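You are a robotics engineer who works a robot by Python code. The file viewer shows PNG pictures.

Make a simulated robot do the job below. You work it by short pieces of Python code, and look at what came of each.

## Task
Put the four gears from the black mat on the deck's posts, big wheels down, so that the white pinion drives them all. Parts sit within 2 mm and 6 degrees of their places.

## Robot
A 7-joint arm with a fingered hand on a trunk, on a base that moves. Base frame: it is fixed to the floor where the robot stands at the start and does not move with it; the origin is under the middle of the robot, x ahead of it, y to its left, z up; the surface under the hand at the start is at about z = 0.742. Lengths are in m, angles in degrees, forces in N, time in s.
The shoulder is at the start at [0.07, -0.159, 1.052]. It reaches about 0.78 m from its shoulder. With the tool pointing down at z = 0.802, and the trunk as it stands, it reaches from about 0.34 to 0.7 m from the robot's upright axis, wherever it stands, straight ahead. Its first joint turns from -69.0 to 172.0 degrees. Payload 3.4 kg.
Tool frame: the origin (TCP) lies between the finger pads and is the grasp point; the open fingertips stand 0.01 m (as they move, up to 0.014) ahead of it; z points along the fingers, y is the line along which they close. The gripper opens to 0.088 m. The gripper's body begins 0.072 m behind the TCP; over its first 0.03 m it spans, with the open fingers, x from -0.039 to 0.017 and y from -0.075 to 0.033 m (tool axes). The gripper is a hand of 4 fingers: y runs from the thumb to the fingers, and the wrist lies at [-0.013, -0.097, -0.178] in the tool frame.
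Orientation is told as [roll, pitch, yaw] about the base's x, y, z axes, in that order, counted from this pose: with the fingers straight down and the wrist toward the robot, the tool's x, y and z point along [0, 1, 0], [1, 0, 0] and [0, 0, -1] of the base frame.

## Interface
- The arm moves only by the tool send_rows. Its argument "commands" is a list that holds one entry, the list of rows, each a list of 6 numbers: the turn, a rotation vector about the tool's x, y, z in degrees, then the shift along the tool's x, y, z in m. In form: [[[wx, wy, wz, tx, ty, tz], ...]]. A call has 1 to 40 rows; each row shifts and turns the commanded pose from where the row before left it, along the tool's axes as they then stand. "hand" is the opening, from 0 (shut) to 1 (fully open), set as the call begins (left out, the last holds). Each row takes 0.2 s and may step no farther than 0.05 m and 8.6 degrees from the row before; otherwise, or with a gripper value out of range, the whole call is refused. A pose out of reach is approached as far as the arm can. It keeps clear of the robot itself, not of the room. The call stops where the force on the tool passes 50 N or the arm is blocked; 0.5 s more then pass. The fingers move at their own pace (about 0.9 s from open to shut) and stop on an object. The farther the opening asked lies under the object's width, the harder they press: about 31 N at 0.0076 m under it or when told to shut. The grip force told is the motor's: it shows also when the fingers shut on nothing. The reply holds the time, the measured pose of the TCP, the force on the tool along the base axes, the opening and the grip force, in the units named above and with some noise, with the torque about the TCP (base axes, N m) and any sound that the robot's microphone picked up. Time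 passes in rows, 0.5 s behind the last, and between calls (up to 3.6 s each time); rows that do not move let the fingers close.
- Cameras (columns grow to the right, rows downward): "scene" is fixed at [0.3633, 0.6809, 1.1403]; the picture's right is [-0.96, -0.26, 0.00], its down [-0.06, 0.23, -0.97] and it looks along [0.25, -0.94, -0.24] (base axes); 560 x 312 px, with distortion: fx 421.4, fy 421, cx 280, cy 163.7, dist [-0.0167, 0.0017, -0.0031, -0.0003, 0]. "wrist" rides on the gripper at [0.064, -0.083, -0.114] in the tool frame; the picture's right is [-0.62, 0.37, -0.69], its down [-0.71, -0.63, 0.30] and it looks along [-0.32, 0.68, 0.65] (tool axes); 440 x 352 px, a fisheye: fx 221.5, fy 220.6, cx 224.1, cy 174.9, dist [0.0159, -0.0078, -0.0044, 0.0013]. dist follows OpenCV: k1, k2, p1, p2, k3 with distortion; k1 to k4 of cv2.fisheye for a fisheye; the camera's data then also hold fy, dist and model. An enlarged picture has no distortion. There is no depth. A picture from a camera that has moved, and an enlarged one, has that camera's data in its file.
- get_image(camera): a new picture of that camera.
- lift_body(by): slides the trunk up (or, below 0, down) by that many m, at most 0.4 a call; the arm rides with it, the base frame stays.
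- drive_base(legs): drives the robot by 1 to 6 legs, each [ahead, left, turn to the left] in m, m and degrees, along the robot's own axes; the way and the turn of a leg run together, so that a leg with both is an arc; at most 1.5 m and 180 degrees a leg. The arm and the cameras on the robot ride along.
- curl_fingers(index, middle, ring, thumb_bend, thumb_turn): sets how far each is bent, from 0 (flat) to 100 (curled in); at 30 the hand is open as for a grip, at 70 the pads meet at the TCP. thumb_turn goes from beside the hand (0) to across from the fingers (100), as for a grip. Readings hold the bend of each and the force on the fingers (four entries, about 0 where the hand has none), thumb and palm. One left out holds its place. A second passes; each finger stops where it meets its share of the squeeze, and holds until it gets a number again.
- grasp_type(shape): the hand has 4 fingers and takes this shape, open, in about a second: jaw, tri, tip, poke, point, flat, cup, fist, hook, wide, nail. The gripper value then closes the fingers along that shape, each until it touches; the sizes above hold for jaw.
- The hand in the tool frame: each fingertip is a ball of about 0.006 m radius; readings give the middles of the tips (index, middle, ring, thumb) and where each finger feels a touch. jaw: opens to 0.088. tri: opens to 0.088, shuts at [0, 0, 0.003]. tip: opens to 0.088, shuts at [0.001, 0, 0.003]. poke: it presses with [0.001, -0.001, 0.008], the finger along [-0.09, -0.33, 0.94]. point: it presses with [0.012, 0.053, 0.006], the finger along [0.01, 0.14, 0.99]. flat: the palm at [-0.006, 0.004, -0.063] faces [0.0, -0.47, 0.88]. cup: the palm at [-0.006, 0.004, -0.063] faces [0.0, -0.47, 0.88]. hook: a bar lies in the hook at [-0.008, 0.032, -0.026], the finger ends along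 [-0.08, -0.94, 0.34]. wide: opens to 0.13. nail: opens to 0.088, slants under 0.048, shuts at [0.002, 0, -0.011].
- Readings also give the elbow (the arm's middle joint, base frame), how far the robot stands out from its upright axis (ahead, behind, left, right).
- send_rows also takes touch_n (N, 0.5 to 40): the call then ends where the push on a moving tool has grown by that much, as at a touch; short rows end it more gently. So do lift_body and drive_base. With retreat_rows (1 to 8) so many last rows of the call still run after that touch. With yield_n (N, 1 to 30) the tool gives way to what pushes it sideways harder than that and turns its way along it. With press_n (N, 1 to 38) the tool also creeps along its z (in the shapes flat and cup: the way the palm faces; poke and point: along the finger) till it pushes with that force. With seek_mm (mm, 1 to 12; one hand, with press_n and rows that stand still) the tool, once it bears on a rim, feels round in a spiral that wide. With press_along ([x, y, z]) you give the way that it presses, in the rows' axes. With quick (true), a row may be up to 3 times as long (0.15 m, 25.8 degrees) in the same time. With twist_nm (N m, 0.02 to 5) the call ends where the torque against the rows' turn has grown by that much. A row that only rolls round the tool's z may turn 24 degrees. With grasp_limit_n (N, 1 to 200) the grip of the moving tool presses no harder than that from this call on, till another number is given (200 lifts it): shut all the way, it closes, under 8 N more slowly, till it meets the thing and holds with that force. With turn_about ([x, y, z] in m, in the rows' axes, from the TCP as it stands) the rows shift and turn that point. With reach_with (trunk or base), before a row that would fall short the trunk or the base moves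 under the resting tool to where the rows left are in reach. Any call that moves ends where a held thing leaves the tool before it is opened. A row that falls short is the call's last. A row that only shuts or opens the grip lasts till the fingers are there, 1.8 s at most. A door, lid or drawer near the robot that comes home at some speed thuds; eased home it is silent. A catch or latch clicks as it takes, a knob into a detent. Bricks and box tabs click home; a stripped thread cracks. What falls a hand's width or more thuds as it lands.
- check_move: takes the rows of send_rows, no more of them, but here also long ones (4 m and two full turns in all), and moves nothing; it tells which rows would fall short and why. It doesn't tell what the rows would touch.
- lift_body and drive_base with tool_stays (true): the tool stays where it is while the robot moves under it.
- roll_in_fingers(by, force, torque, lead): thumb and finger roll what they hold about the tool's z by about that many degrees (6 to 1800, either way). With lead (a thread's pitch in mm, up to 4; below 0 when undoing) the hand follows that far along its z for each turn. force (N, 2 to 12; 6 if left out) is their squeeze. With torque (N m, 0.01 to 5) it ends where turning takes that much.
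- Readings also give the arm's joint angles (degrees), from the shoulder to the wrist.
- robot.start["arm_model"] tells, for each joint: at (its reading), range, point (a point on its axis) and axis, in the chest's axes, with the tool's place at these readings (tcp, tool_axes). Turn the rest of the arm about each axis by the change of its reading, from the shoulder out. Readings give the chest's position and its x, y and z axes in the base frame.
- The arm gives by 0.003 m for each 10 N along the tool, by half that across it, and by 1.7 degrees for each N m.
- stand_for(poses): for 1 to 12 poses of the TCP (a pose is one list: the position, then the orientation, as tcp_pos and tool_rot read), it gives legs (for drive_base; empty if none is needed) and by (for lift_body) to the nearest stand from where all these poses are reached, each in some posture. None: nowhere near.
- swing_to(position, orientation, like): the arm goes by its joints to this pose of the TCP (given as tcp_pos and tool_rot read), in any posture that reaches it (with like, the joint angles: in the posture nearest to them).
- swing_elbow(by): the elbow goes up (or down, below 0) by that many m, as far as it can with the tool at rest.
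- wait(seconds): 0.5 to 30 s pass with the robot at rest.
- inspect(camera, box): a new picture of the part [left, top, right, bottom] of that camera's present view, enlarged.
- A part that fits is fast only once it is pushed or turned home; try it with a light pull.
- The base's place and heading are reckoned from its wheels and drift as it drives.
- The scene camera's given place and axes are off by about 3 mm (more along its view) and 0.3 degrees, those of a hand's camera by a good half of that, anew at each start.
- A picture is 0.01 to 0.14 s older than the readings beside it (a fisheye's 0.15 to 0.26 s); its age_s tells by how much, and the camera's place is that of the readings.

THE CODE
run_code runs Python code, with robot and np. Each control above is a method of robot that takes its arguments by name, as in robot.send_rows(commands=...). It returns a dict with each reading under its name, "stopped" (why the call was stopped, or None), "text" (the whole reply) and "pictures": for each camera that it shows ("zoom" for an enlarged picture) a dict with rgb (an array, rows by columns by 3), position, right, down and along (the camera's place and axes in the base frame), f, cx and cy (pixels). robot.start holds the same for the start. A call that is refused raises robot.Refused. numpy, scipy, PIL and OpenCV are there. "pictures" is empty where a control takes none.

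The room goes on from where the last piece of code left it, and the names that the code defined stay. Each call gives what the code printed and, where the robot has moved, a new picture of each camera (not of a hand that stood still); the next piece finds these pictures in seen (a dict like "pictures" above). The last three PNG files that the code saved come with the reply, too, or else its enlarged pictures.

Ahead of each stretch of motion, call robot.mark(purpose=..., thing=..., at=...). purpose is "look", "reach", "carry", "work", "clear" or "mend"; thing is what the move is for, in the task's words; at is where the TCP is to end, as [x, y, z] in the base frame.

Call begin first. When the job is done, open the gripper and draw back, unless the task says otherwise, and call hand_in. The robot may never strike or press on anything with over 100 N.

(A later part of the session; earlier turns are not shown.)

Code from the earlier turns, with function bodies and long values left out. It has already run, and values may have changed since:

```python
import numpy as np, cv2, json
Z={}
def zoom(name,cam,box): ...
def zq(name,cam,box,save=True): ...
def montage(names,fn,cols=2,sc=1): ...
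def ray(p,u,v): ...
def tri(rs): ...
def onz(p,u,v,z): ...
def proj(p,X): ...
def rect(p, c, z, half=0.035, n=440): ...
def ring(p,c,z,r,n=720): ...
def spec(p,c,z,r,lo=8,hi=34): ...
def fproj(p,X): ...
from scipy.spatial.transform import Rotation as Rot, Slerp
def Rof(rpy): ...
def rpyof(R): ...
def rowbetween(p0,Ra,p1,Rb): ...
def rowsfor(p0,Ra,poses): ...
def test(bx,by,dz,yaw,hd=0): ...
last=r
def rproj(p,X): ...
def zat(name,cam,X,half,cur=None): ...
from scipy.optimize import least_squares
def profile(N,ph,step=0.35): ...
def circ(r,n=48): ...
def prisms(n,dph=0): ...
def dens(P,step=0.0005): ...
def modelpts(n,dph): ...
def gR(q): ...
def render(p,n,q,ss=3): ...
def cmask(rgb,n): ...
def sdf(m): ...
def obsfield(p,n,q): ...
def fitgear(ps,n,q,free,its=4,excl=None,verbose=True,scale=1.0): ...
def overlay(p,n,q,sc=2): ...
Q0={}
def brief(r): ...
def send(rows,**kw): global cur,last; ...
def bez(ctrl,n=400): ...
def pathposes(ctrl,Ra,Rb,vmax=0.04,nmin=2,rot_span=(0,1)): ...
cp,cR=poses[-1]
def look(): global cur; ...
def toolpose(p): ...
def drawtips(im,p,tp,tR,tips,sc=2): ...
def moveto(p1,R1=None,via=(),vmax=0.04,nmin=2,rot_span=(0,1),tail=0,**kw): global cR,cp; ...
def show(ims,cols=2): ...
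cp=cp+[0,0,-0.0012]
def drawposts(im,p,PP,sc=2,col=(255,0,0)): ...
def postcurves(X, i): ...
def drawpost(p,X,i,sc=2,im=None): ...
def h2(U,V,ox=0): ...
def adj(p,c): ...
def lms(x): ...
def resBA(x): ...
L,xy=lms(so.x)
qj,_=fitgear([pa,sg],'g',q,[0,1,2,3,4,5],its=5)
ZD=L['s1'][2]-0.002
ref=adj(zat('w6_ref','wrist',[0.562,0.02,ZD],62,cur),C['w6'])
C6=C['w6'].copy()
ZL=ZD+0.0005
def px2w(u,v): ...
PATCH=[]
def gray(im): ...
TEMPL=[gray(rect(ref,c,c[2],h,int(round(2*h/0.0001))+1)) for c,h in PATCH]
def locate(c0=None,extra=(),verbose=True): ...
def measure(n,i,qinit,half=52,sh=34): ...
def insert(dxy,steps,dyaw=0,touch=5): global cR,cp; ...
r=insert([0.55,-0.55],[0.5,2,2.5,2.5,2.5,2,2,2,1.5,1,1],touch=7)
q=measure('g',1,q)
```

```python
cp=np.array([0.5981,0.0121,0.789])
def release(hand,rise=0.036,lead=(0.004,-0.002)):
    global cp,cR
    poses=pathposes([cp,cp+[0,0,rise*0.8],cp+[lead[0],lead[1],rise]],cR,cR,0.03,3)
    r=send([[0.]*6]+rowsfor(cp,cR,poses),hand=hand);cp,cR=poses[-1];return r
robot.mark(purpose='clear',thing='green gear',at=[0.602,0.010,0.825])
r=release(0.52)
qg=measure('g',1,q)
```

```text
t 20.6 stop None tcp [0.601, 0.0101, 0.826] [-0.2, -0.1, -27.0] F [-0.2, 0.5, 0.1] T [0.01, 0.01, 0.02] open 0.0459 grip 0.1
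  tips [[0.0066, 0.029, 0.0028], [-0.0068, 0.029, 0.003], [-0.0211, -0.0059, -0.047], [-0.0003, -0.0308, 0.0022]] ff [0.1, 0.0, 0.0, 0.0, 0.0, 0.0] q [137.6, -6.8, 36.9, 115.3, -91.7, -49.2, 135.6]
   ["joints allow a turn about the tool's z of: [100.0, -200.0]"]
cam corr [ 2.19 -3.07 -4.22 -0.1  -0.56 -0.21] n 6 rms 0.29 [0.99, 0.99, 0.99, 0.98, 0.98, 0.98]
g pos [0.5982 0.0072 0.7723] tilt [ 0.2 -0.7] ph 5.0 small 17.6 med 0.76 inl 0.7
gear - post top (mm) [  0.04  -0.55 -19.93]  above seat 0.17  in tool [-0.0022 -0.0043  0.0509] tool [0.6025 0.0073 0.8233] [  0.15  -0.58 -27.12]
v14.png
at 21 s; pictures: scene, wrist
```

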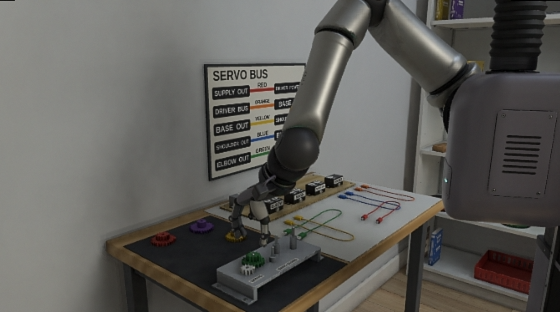

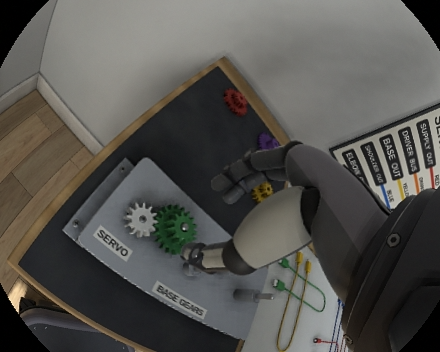

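View /workdir/runs/start0/v14.png

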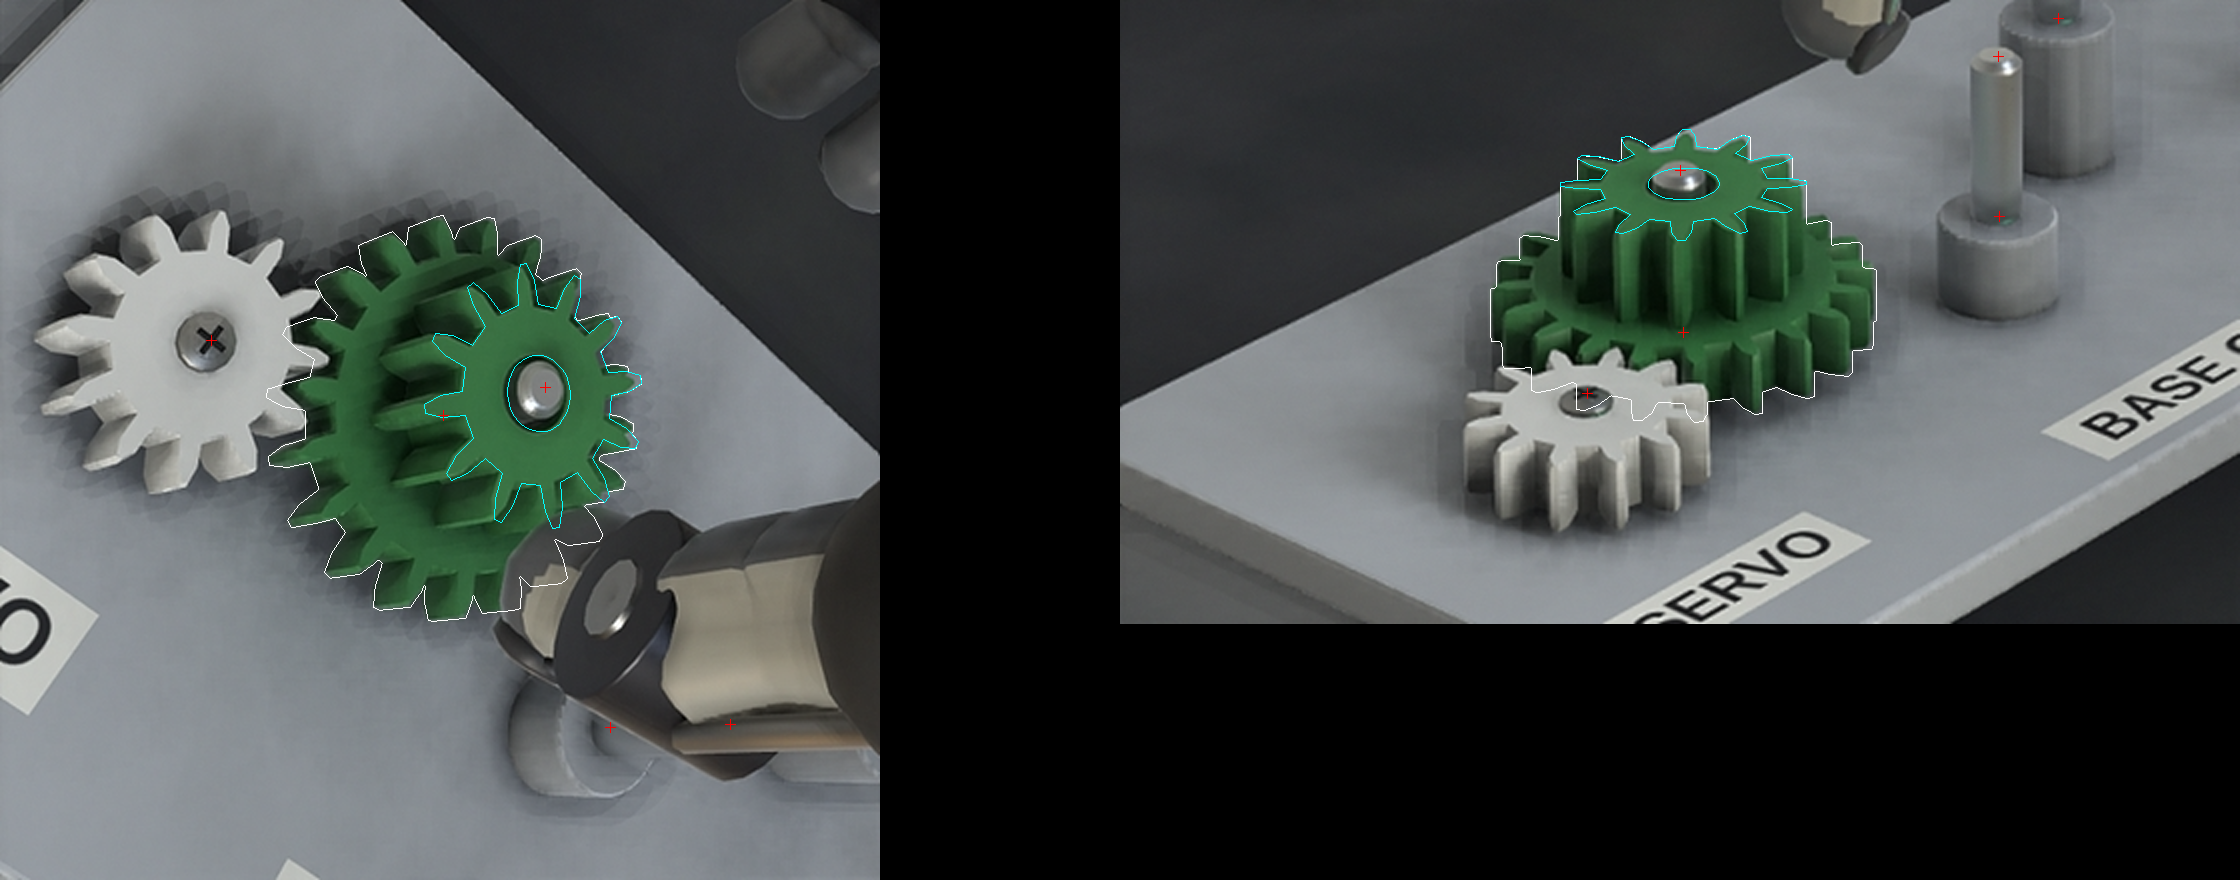

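```python
tg=np.array([0.8442,-0.0903,0.7588]);Rg=Rof([0,0,-18.2])
via=[cp+[0.08,-0.035,0.02],tg+[0,0,0.10],tg+[0,0,0.075]]
poses=pathposes([cp,*via,tg],cR,Rg,0.04,2,(0,0.8));print(robot.check_move(commands=[rowsfor(cp,cR,poses)])['text']);print(np.array([p for p,_ in poses]))
robot.mark(purpose='reach',thing='red gear',at=[float(v) for v in tg])
r=moveto(tg,Rg,via=via,rot_span=(0,0.8))
def atmat(n,qinit,free=(0,1,5)):
    look();tp,tR=toolpose(cur['wrist']);print('tool by cam',tp,rpyof(tR).round(2))
    pz=zat('tmp','wrist',np.array(qinit[:3])+[0,0,0.012],56,cur);ps=zat('tmp','scene',np.array(qinit[:3])+[0,0,0.015],25,cur)
    q,_=fitgear([pz],n,qinit,list(free),its=5);qs,_=fitgear([ps],n,qinit,[0,1,5],its=5)
    print('in tool',tR.T@(q[:3]-tp))
    show([drawtips(overlay(pz,n,q),pz,tp,tR,last['fingertips']),drawtips(overlay(ps,n,qs),ps,tp,tR,last['fingertips'])])
    return q,qs
q,qs=atmat('r',Q0['r'])
```

```text
every row is in reach
fingertips at the last pose, as now bent (base frame): [[0.873, -0.092, 0.755], [0.868, -0.106, 0.755], [0.831, -0.108, 0.805], [0.814, -0.082, 0.756]]
[[ 0.6069  0.008   0.8262]
 [ 0.6204  0.0022  0.8291]
 [ 0.6412 -0.0067  0.833 ]
 [ 0.6677 -0.0178  0.8371]
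 [ 0.6984 -0.0306  0.8406]
 [ 0.7316 -0.0443  0.8429]
 [ 0.7657 -0.0583  0.843 ]
 [ 0.7988 -0.0718  0.8388]
 [ 0.8271 -0.0834  0.8259]
 [ 0.8412 -0.0891  0.8019]
 [ 0.844  -0.0902  0.7792]
 [ 0.8442 -0.0903  0.7642]
 [ 0.8442 -0.0903  0.7588]]
t 23.6 stop None tcp [0.8418, -0.0889, 0.7579] [0.0, 0.1, -18.3] F [0.2, -0.1, 1.4] T [0.0, -0.04, 0.0] open 0.0459 grip 0.0
  tips [[0.0066, 0.029, 0.0028], [-0.0074, 0.0277, 0.0028], [-0.0211, -0.0059, -0.047], [-0.0003, -0.0308, 0.0022]] ff [0.0, 1.0, 0.0, 0.0, 0.0, 0.0] q [98.6, 3.9, 32.6, 48.7, -81.8, -37.7, 72.5]
   ['touch: [-, [-0.0059, 0.0275, 0.0106], -, -]', "joints allow a turn about the tool's z of: [30.0, -60.0]"]
  cmd [ 0.8442 -0.0903  0.7588] [  0.    0.  -18.2] rows 13
tool by cam [ 0.8429 -0.0899  0.7595] [ -0.11  -0.06 -18.21]
r pos [ 0.8451 -0.0907  0.7426] tilt [0. 0.] ph -5.2 small -5.1 med 1.16 inl 0.57
r pos [ 0.844  -0.0899  0.7426] tilt [0. 0.] ph -5.4 small -5.4 med 0.93 inl 0.64
in tool [-0.      0.0024  0.0169]
v15.png
at 24 s; pictures: scene, wrist
```

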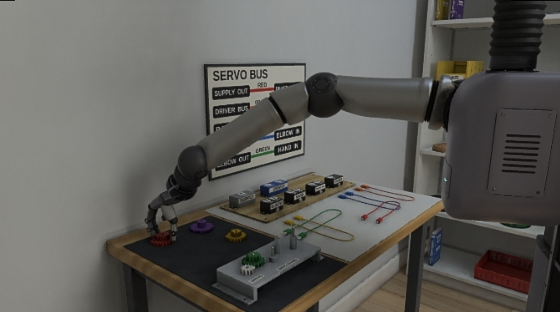

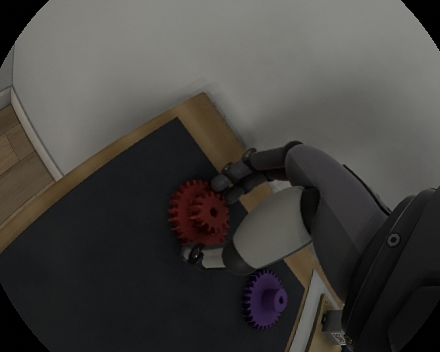

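View /workdir/runs/start0/v15.png

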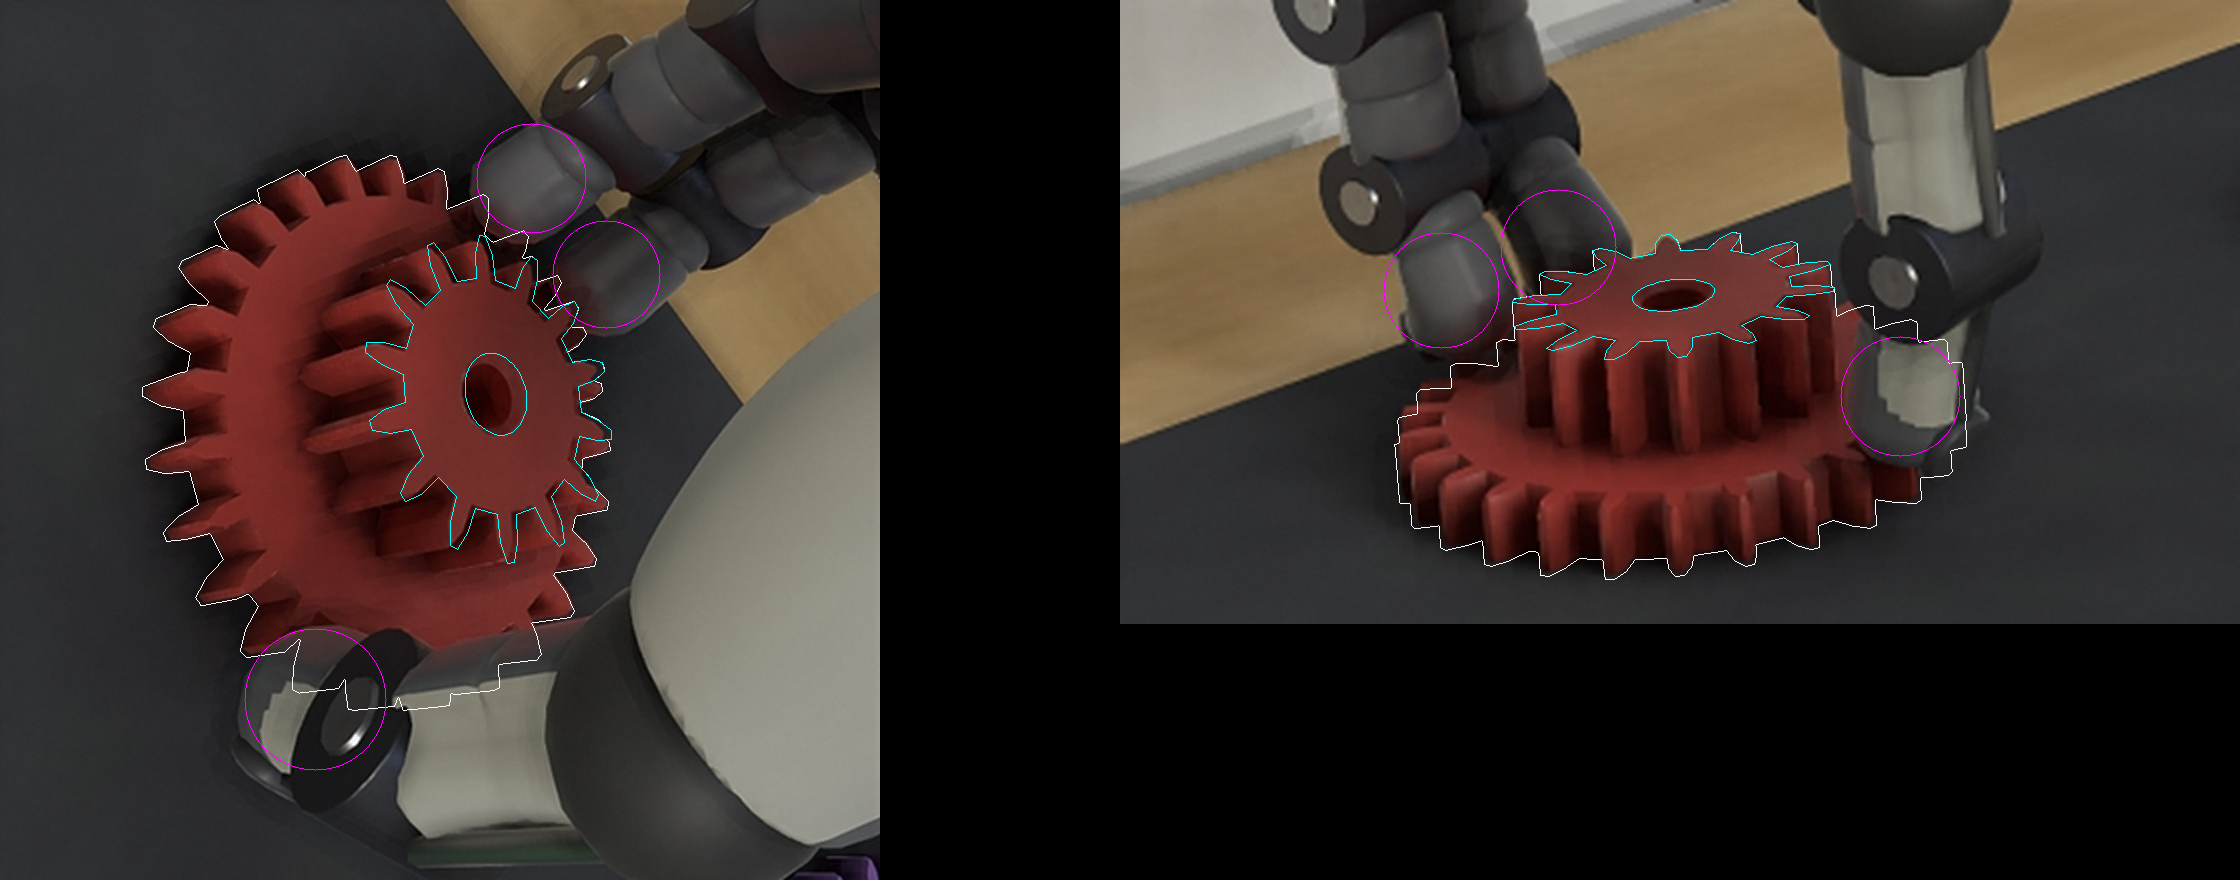

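```python
d=np.array([0,0.0028,-0.0012])
r=send([[0,0,0,*map(float,d)]]+[[0.]*6]*6,hand=0.0,grasp_limit_n=16);cp=cp+cR@d
q,qs=atmat('r',q)
```

```text
t 25.5 stop None tcp [0.8449, -0.0906, 0.7593] [-0.1, 0.1, -18.3] F [-0.7, 0.3, 0.8] T [0.0, 0.01, 0.03] open 0.0251 grip 12.7
  tips [[0.0084, 0.0169, 0.003], [-0.0074, 0.0176, 0.0027], [-0.0208, -0.0057, -0.0502], [0.0003, -0.0179, 0.0025]] ff [5.5, 6.5, 0.0, 0.0, 11.7, 0.0] q [98.0, 3.8, 33.1, 47.2, -81.1, -38.1, 70.9]
   ['mean force: [-0.02, -0.05, -0.03]', 'touch: [[0.0061, 0.0147, 0.0031], [-0.0056, 0.0153, 0.0033], -, [0.0002, -0.0152, 0.0022]]', "joints allow a turn about the tool's z of: [20.0, -60.0]"]
tool by cam [ 0.8457 -0.0914  0.759 ] [ -0.21   0.07 -18.19]
r pos [ 0.8446 -0.092   0.7426] tilt [0. 0.] ph -5.0 small -5.0 med 1.59 inl 0.48
r pos [ 0.8441 -0.0914  0.7426] tilt [0. 0.] ph -4.8 small -4.8 med 1.15 inl 0.57
in tool [-0.0008 -0.0008  0.0165]
v16.png
at 26 s; pictures: scene, wrist
```

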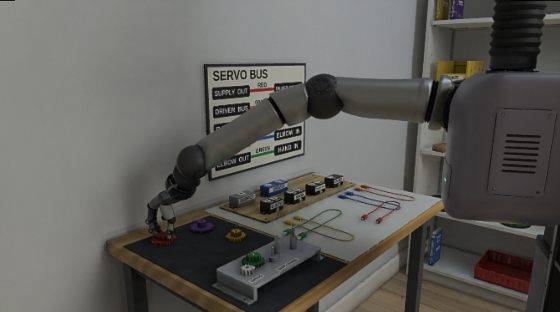

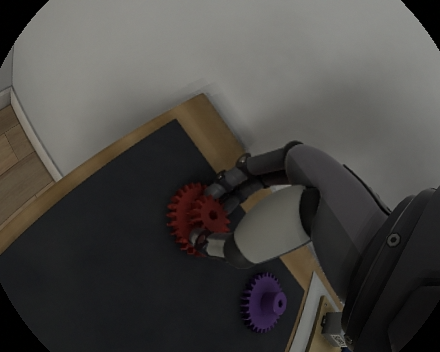

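View /workdir/runs/start0/v16.png

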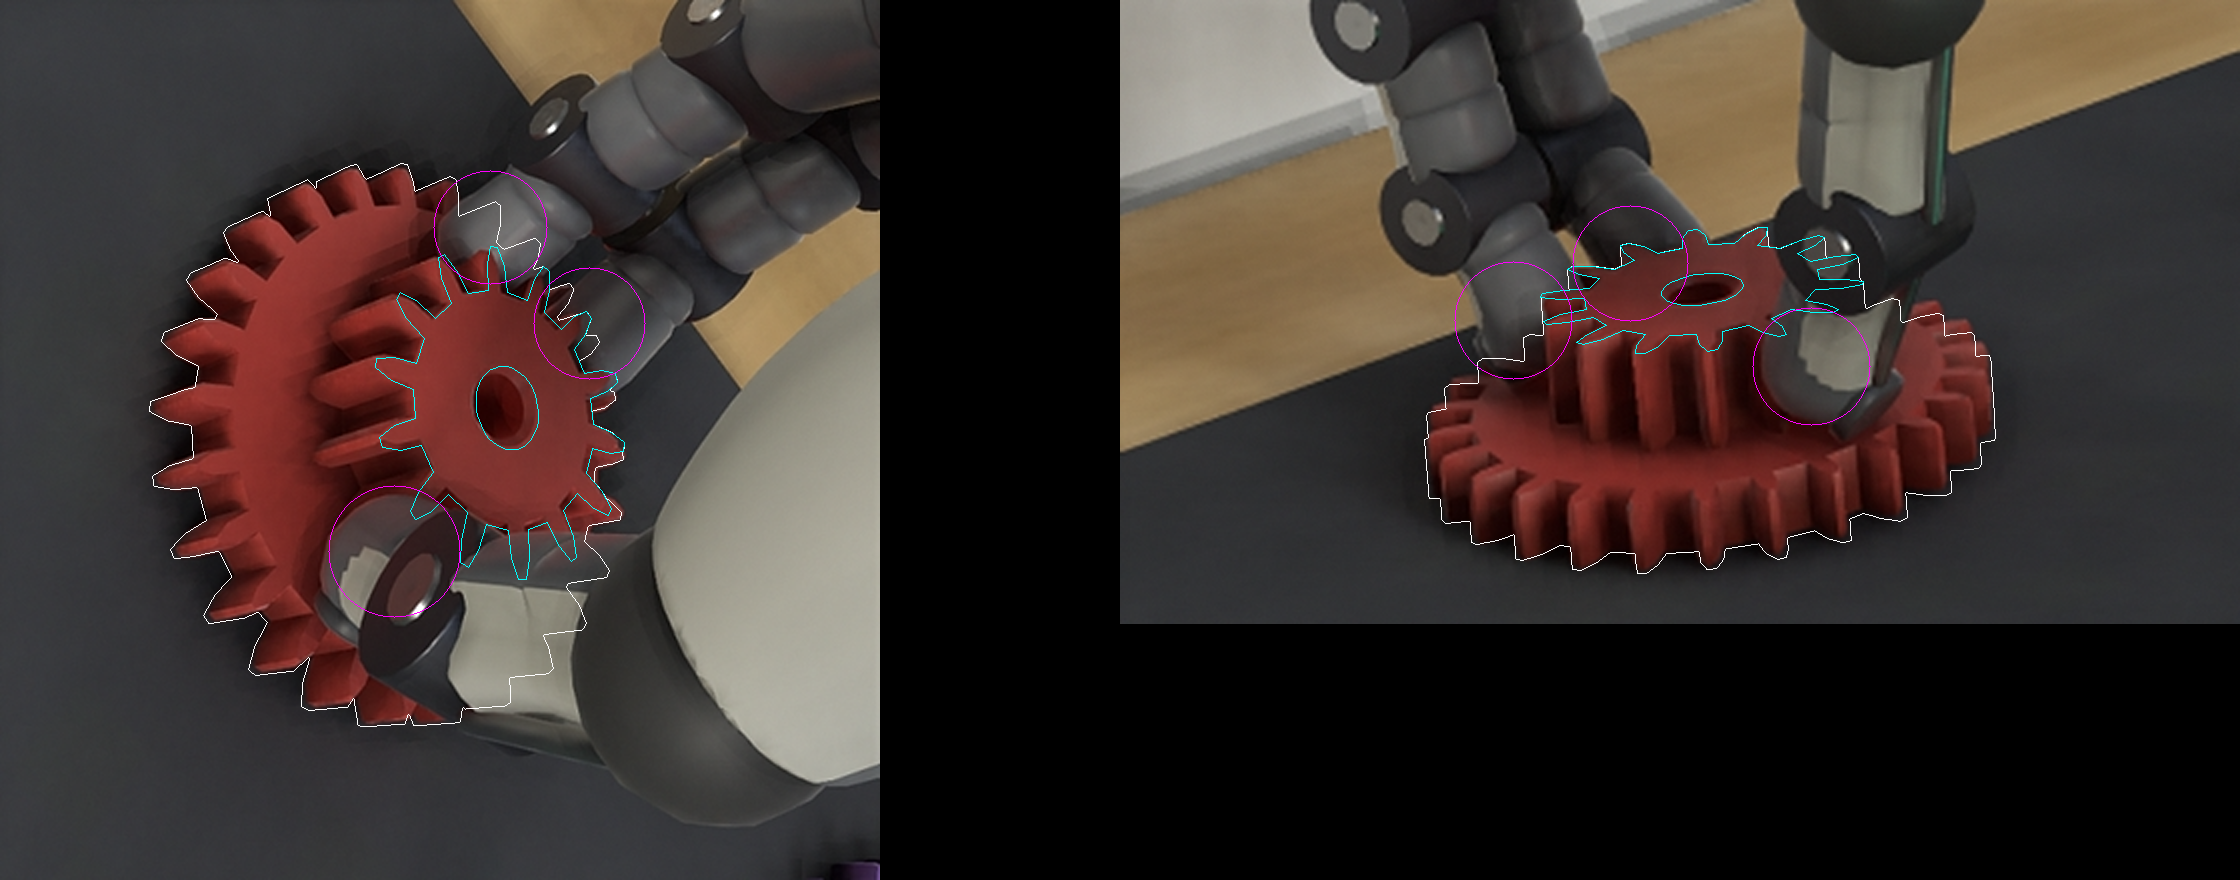

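```python
def meshphase(i,prev_small,Nprev,Nnew):
    a0=L['f'] if i==1 else L['t%d'%(i-1)];d=L['t%d'%i]-a0;th=np.degrees(np.arctan2(d[1],d[0]))
    pp=360/Nprev;a=(prev_small-th+pp/2)%pp-pp/2
    return (th+180-a*Nprev/Nnew+180/Nnew)%(360/Nnew)
def wrap(a,p): return (a+p/2)%p-p/2
OFF=np.array([-0.0015,0.0029,0.0002])
want=meshphase(2,17.6,12,26);dy=wrap(want-(-4.9),360/26);print(want,dy)
gt=np.array([-0.0013,-0.0002,0.0177]);Rp=Rof([0,0,-18.2+dy])
tgt=L['t2']+OFF+[0,0,0.0035]-Rp@gt
via=[cp+[0,0,0.07],cp+[-0.03,0.01,0.12],tgt+[0.03,-0.005,0.06],tgt+[0,0,0.06]]
poses=pathposes([cp,*via,tgt],cR,Rp,0.04);print(robot.check_move(commands=[rowsfor(cp,cR,poses)])['text']);print(np.array([p for p,_ in poses]))
robot.mark(purpose='carry',thing='red gear',at=[float(tgt[0]),float(tgt[1]),0.798])
r=moveto(tgt,Rp,via=via)
q=np.array([*(L['t2']+[0,0,0.0035]),0,0,-4.9+dy,0.0])
q=measure('r',2,q,half=58,sh=38)
```

```text
8.243438980707964 -0.7027148654458806
every row is in reach
fingertips at the last pose, as now bent (base frame): [[0.583, -0.008, 0.819], [0.578, -0.023, 0.82], [0.552, -0.028, 0.873], [0.548, -0.004, 0.82]]
[[ 0.8468 -0.0912  0.7648]
 [ 0.8458 -0.0908  0.7782]
 [ 0.8405 -0.0892  0.7982]
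 [ 0.8261 -0.0847  0.8202]
 [ 0.8018 -0.0773  0.8387]
 [ 0.7712 -0.0681  0.8523]
 [ 0.7371 -0.058   0.8619]
 [ 0.7016 -0.0475  0.868 ]
 [ 0.6663 -0.0373  0.8711]
 [ 0.6329 -0.0278  0.871 ]
 [ 0.6028 -0.0194  0.867 ]
 [ 0.5791 -0.013   0.8567]
 [ 0.568  -0.0103  0.8397]
 [ 0.5662 -0.0099  0.8264]
 [ 0.5661 -0.0099  0.8216]]
t 29.2 stop None tcp [0.5638, -0.009, 0.8233] [-0.2, 0.2, -18.7] F [-0.2, -0.5, -0.2] T [-0.02, 0.0, -0.03] open 0.023 grip 16.0
  tips [[0.0084, 0.0169, 0.003], [-0.0079, 0.0167, 0.0031], [-0.0207, -0.0044, -0.0554], [-0.0001, -0.017, 0.002]] ff [9.6, 9.5, 0.1, 0.1, 17.8, 0.0] q [141.7, -3.7, 35.9, 127.6, -104.0, -45.7, 142.0]
   ['touch: [[0.007, 0.015, 0.0031], [-0.0048, 0.0154, 0.0016], -, [-0.0004, -0.0141, 0.0022]]', "joints allow a turn about the tool's z of: [110.0, -190.0]"]
  cmd [ 0.5661 -0.0099  0.8216] [  0.    0.  -18.9] rows 15
cam corr [ 0.15 -2.14 -2.21 -0.1  -0.63 -0.21] n 6 rms 0.89 [0.99, 0.99, 0.93, 0.95, 0.95, 0.82]
r pos [ 0.5656 -0.0128  0.8036] tilt [0.3 1. ] ph -5.8 small -5.8 med 0.68 inl 0.71
gear - post top (mm) [-1.35  1.13  3.41]  above seat 23.51  in tool [-0.0009 -0.0001  0.0171] tool [ 0.5659 -0.0119  0.8207] [ -0.16  -0.51 -18.87]
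v17.png
at 29 s; pictures: scene, wrist
```

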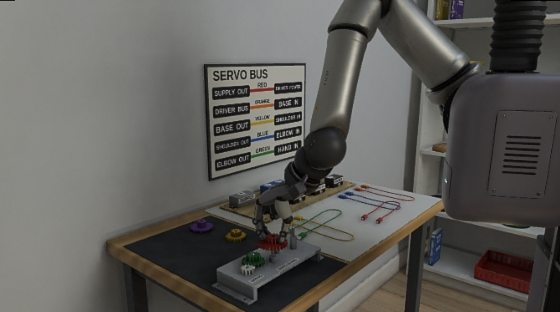

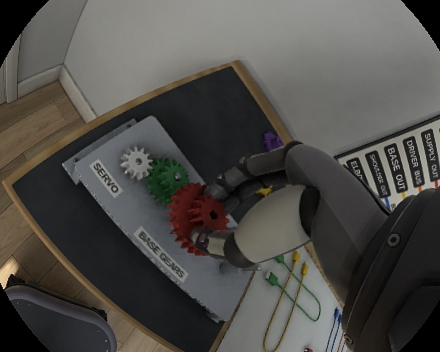

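View /workdir/runs/start0/v17.png

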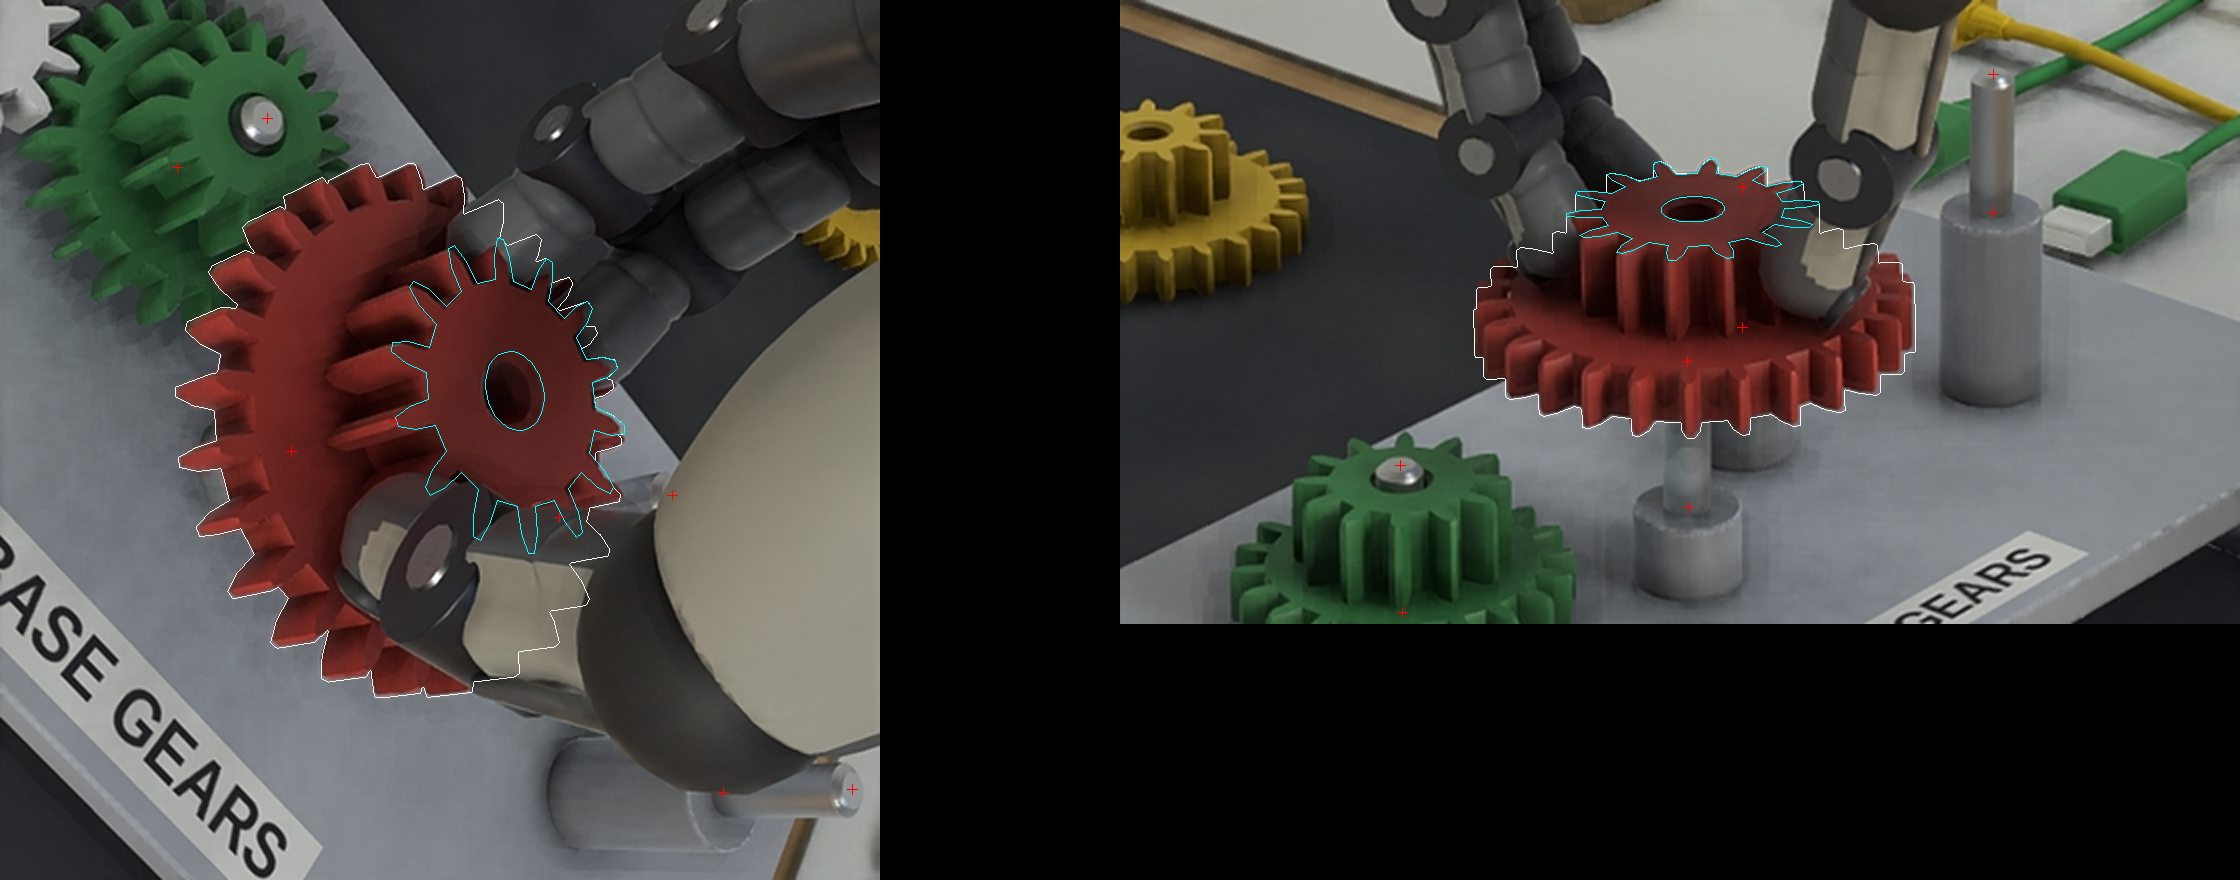

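```python
z_before=last['tcp_pos'][2];cp_before=cp.copy()
r=insert([1.35,-1.25],[0.7,1.5,1.5,1.5,2,2.5,2.5,2.5,2.5,2,2,1.5,1,1],touch=7)
q[:3]=L['s2']+[0,0,max(0,0.0235-(z_before-r['tcp_pos'][2]))]
q=measure('r',2,q,half=58,sh=38)
```

```text
t 32.3 stop None tcp [0.5648, -0.0102, 0.7991] [-0.2, 0.2, -18.7] F [-1.4, 0.2, 3.2] T [0.01, -0.02, 0.01] open 0.023 grip 16.1
  tips [[0.0086, 0.016, 0.0028], [-0.0088, 0.0176, 0.0022], [-0.0207, -0.0044, -0.0554], [-0.0001, -0.017, 0.002]] ff [9.4, 9.5, 0.0, 0.0, 19.7, 0.1] q [137.3, -5.7, 33.9, 126.2, -109.1, -46.0, 146.9]
   ['touch: [[0.0077, 0.0155, 0.0034], [-0.0062, 0.0152, 0.0032], -, [-0.0001, -0.0149, 0.0026]]', "joints allow a turn about the tool's z of: [110.0, -190.0]"]
went down (mm) 24.2 of 24.7
cam corr [ 1.65 -3.94 -2.87 -0.11 -0.68 -0.16] n 6 rms 0.78 [0.99, 0.99, 0.9, 0.91, 0.93, 0.79]
r pos [ 0.5673 -0.0141  0.7802] tilt [0.5 0.9] ph -6.0 small -6.0 med 0.76 inl 0.67
gear - post top (mm) [  0.31  -0.12 -20.04]  above seat 0.06  in tool [-0.0009 -0.0004  0.0171] tool [ 0.5678 -0.0133  0.7973] [ -0.12  -0.61 -18.86]
v18.png
at 32 s; pictures: scene, wrist
```

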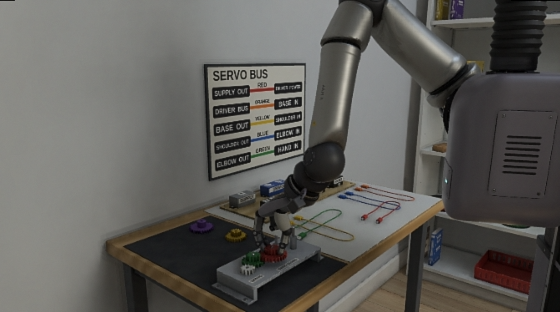

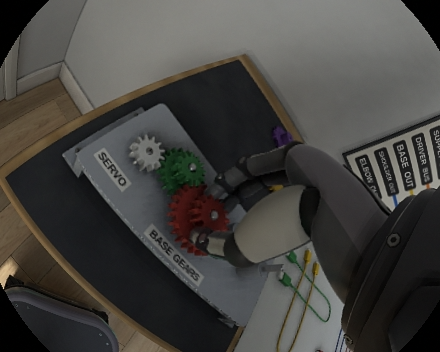

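View /workdir/runs/start0/v18.png

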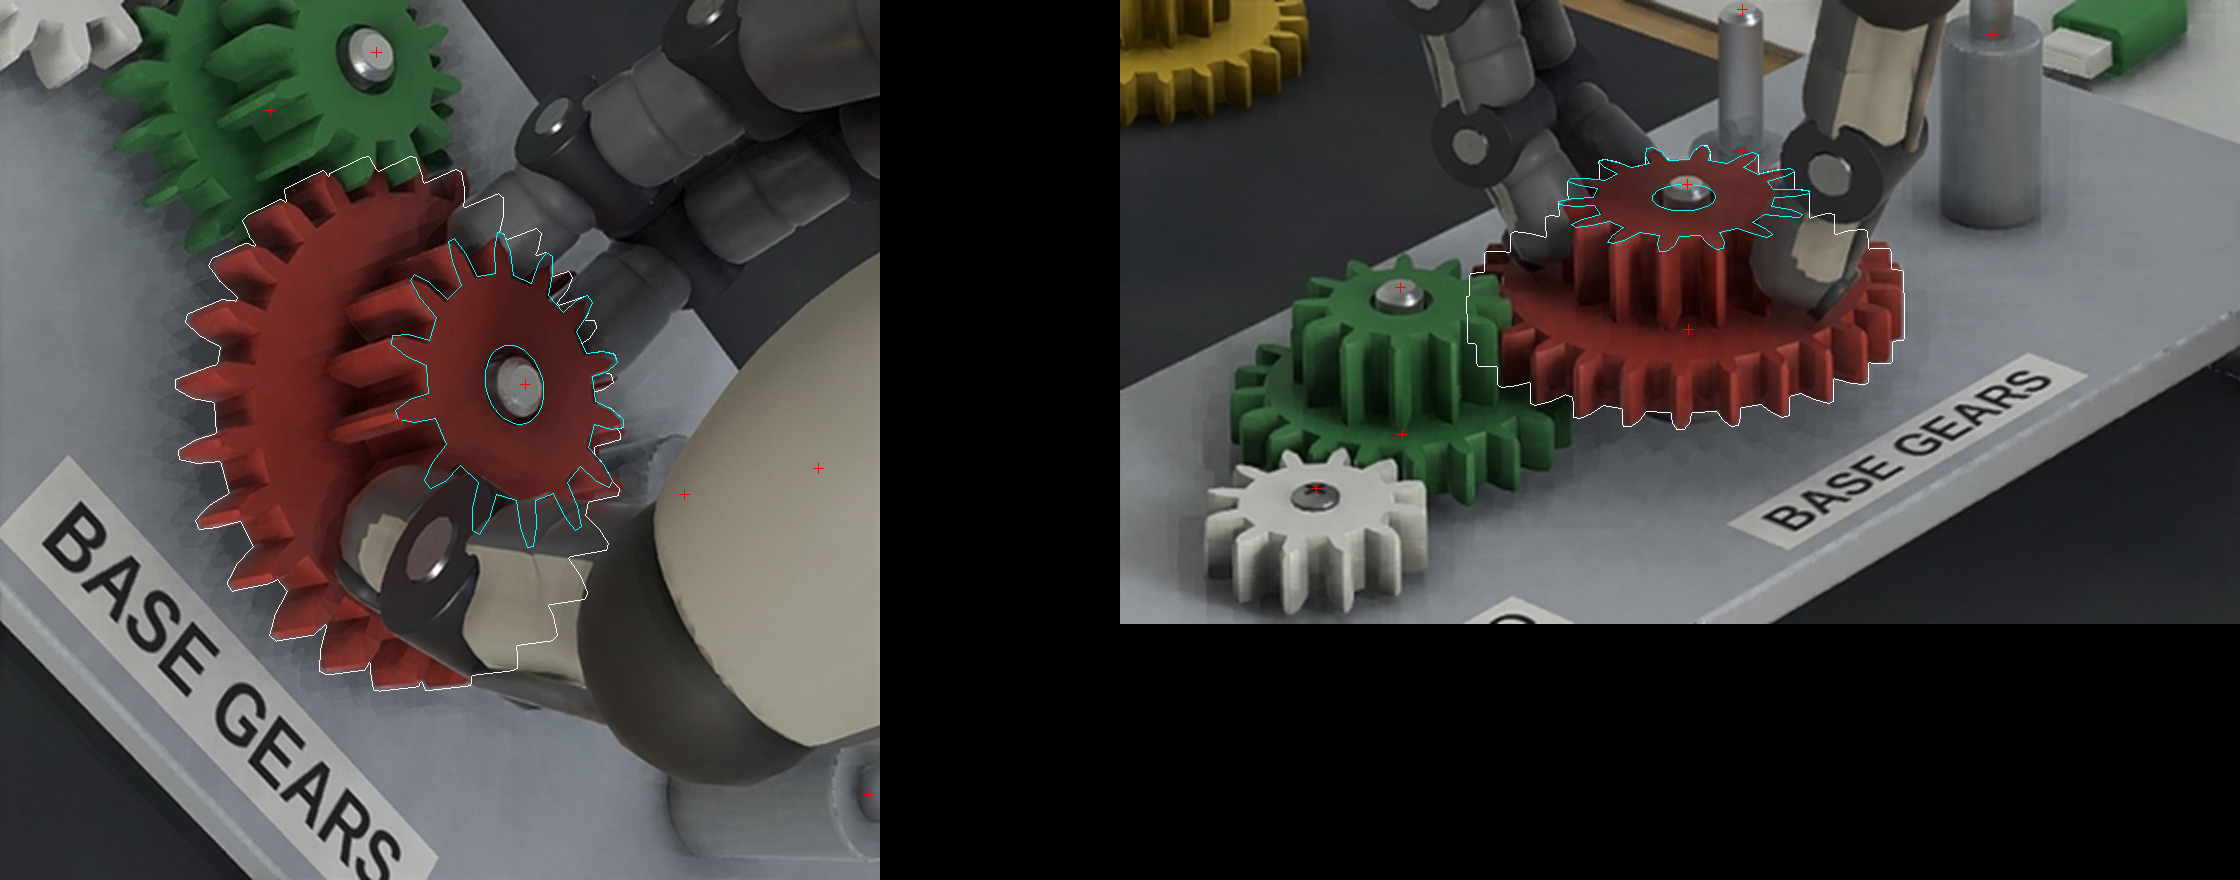

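```python
cmd_red_seat=cp.copy();print(cp)
robot.mark(purpose='clear',thing='red gear',at=[0.572,-0.012,0.835])
r=release(0.48,rise=0.038,lead=(0.004,-0.001))
qr=measure('r',2,q,half=58,sh=38)
tg=np.array([0.6956,-0.1532,0.7592]);Rg=Rof([0,0,-36.9])
via=[cp+[0.06,-0.035,0.015],tg+[0,0,0.10],tg+[0,0,0.07]]
poses=pathposes([cp,*via,tg],cR,Rg,0.04,2,(0,0.8));print(robot.check_move(commands=[rowsfor(cp,cR,poses)])['text']);print(np.array([p for p,_ in poses]))
```

```text
[ 0.5674 -0.0111  0.7969]
t 35.1 stop None tcp [0.5712, -0.0139, 0.8348] [-0.2, 0.4, -18.7] F [0.4, -0.1, -0.5] T [0.01, 0.01, 0.0] open 0.0423 grip 0.0
  tips [[0.0065, 0.0273, 0.0045], [-0.0081, 0.0272, 0.0028], [-0.0218, -0.0056, -0.0465], [0.0, -0.0281, 0.0027]] ff [0.0, 0.1, 0.0, 0.0, 0.0, 0.0] q [143.7, -2.3, 35.4, 127.1, -101.6, -44.6, 138.2]
   ["joints allow a turn about the tool's z of: [110.0, -190.0]"]
cam corr [ 0.82 -2.69 -2.78 -0.1  -0.54 -0.14] n 6 rms 0.32 [0.99, 0.99, 0.92, 0.9, 0.95, 0.86]
r pos [ 0.5671 -0.0143  0.7803] tilt [-0.1 -0.4] ph -6.8 small -6.8 med 0.63 inl 0.78
gear - post top (mm) [  0.15  -0.33 -19.91]  above seat 0.19  in tool [-0.0004 -0.0056  0.0529] tool [ 0.5722 -0.0155  0.8333] [ -0.03  -0.44 -18.84]
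v19.png
every row is in reach
fingertips at the last pose, as now bent (base frame): [[0.72, -0.164, 0.755], [0.711, -0.176, 0.756], [0.677, -0.166, 0.806], [0.672, -0.136, 0.756]]
[[ 0.5773 -0.0158  0.8364]
 [ 0.5923 -0.027   0.8398]
 [ 0.6126 -0.0459  0.8436]
 [ 0.6355 -0.071   0.8463]
 [ 0.6587 -0.1     0.8455]
 [ 0.6797 -0.129   0.8366]
 [ 0.6925 -0.1483  0.8127]
 [ 0.6953 -0.1528  0.7853]
 [ 0.6956 -0.1532  0.7662]
 [ 0.6956 -0.1532  0.7592]]
at 35 s; pictures: scene, wrist
```

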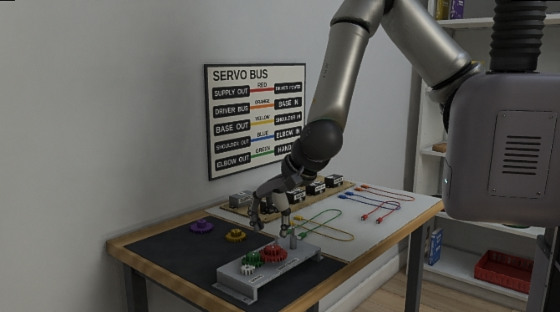

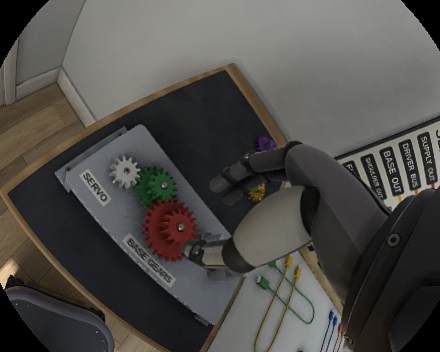

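View /workdir/runs/start0/v19.png

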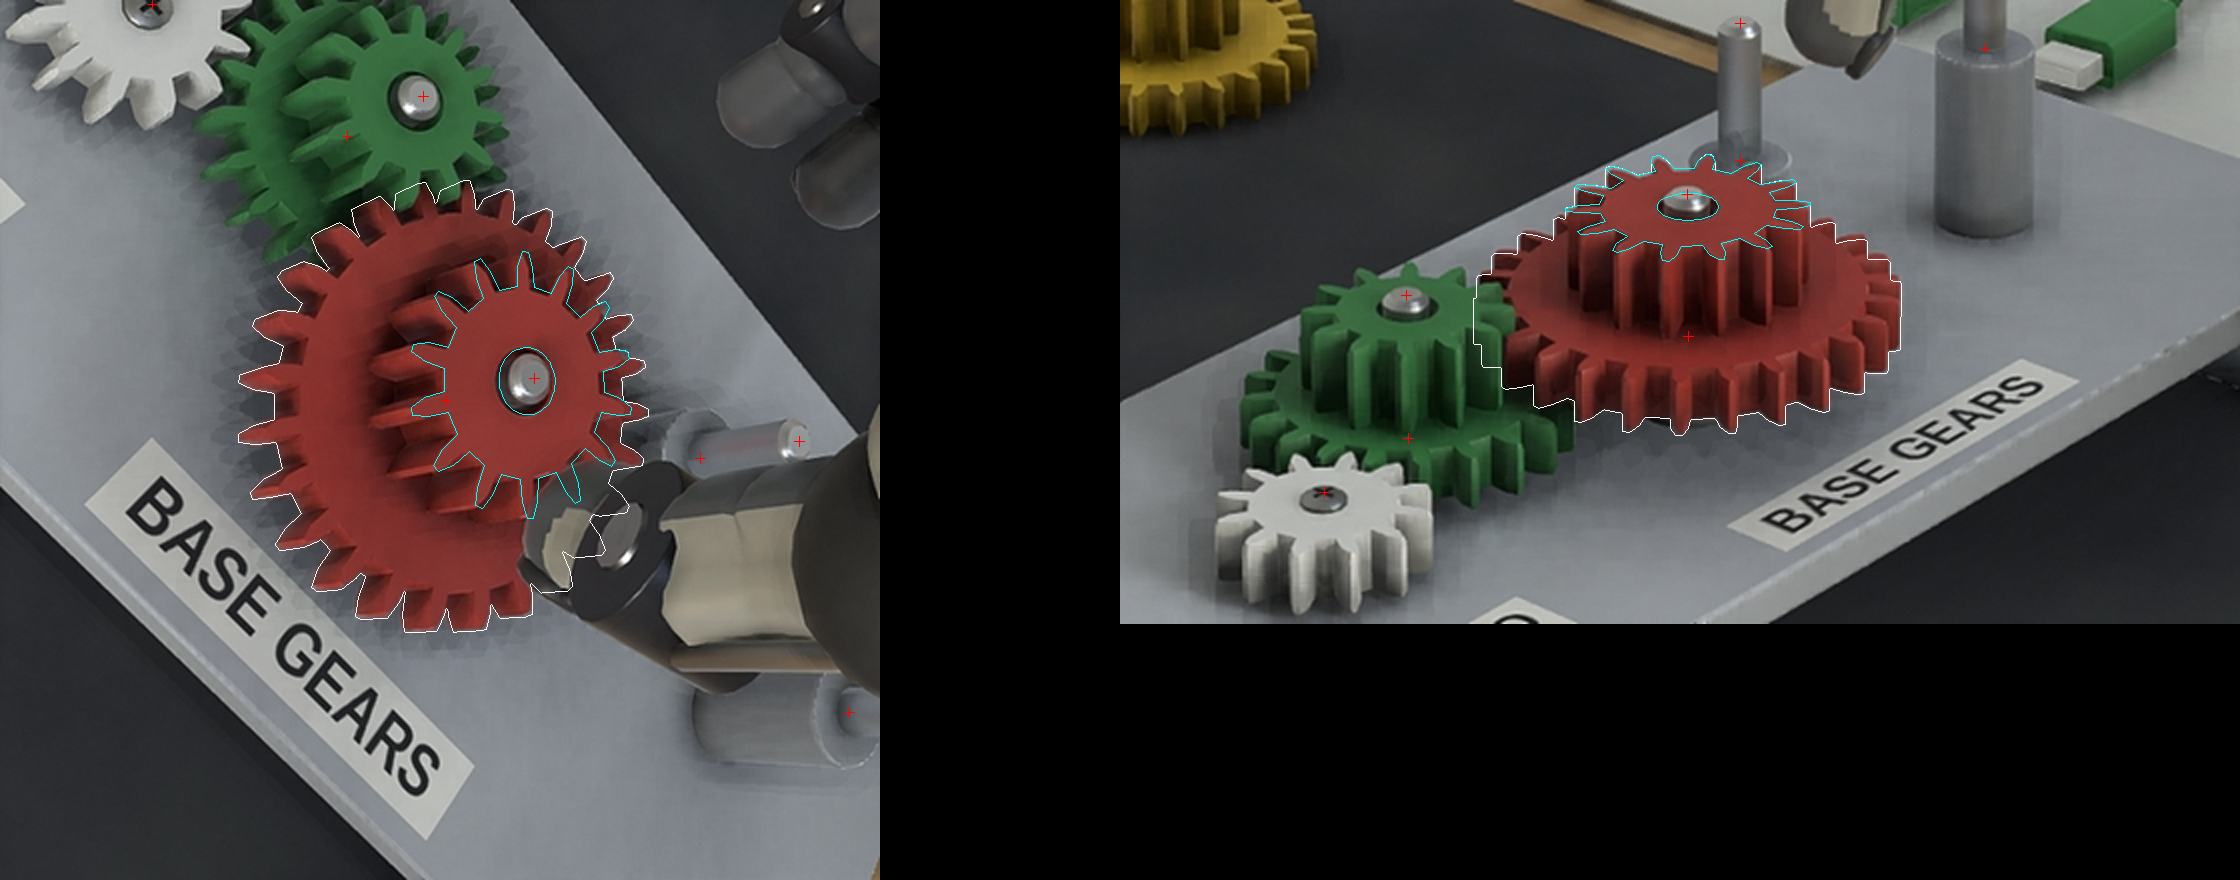

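```python
robot.mark(purpose='reach',thing='yellow gear',at=[float(v) for v in tg])
r=moveto(tg,Rg,via=via,rot_span=(0,0.8))
q,qs=atmat('y',Q0['y'])
```

```text
t 38.2 stop None tcp [0.6937, -0.1534, 0.7603] [0.2, 0.1, -36.9] F [0.3, -0.1, -0.6] T [-0.01, -0.01, 0.02] open 0.0423 grip 0.0
  tips [[0.0065, 0.0273, 0.0045], [-0.0081, 0.0272, 0.0028], [-0.0218, -0.0056, -0.0465], [0.0, -0.0281, 0.0027]] ff [0.0, 0.0, 0.0, 0.1, 0.0, 0.0] q [123.7, 7.2, 15.5, 101.4, -105.2, -38.2, 132.2]
   ["joints allow a turn about the tool's z of: [120.0, -180.0]"]
  cmd [ 0.6956 -0.1532  0.7592] [  0.    0.  -36.9] rows 10
tool by cam [ 0.6929 -0.154   0.761 ] [  0.22   0.03 -36.9 ]
y pos [ 0.693  -0.1544  0.742 ] tilt [0. 0.] ph -7.6 small -4.1 med 0.98 inl 0.62
y pos [ 0.6946 -0.1532  0.742 ] tilt [0. 0.] ph -7.7 small -4.2 med 1.0 inl 0.63
in tool [-0.0003  0.0003  0.019 ]
v20.png
at 38 s; pictures: scene, wrist
```

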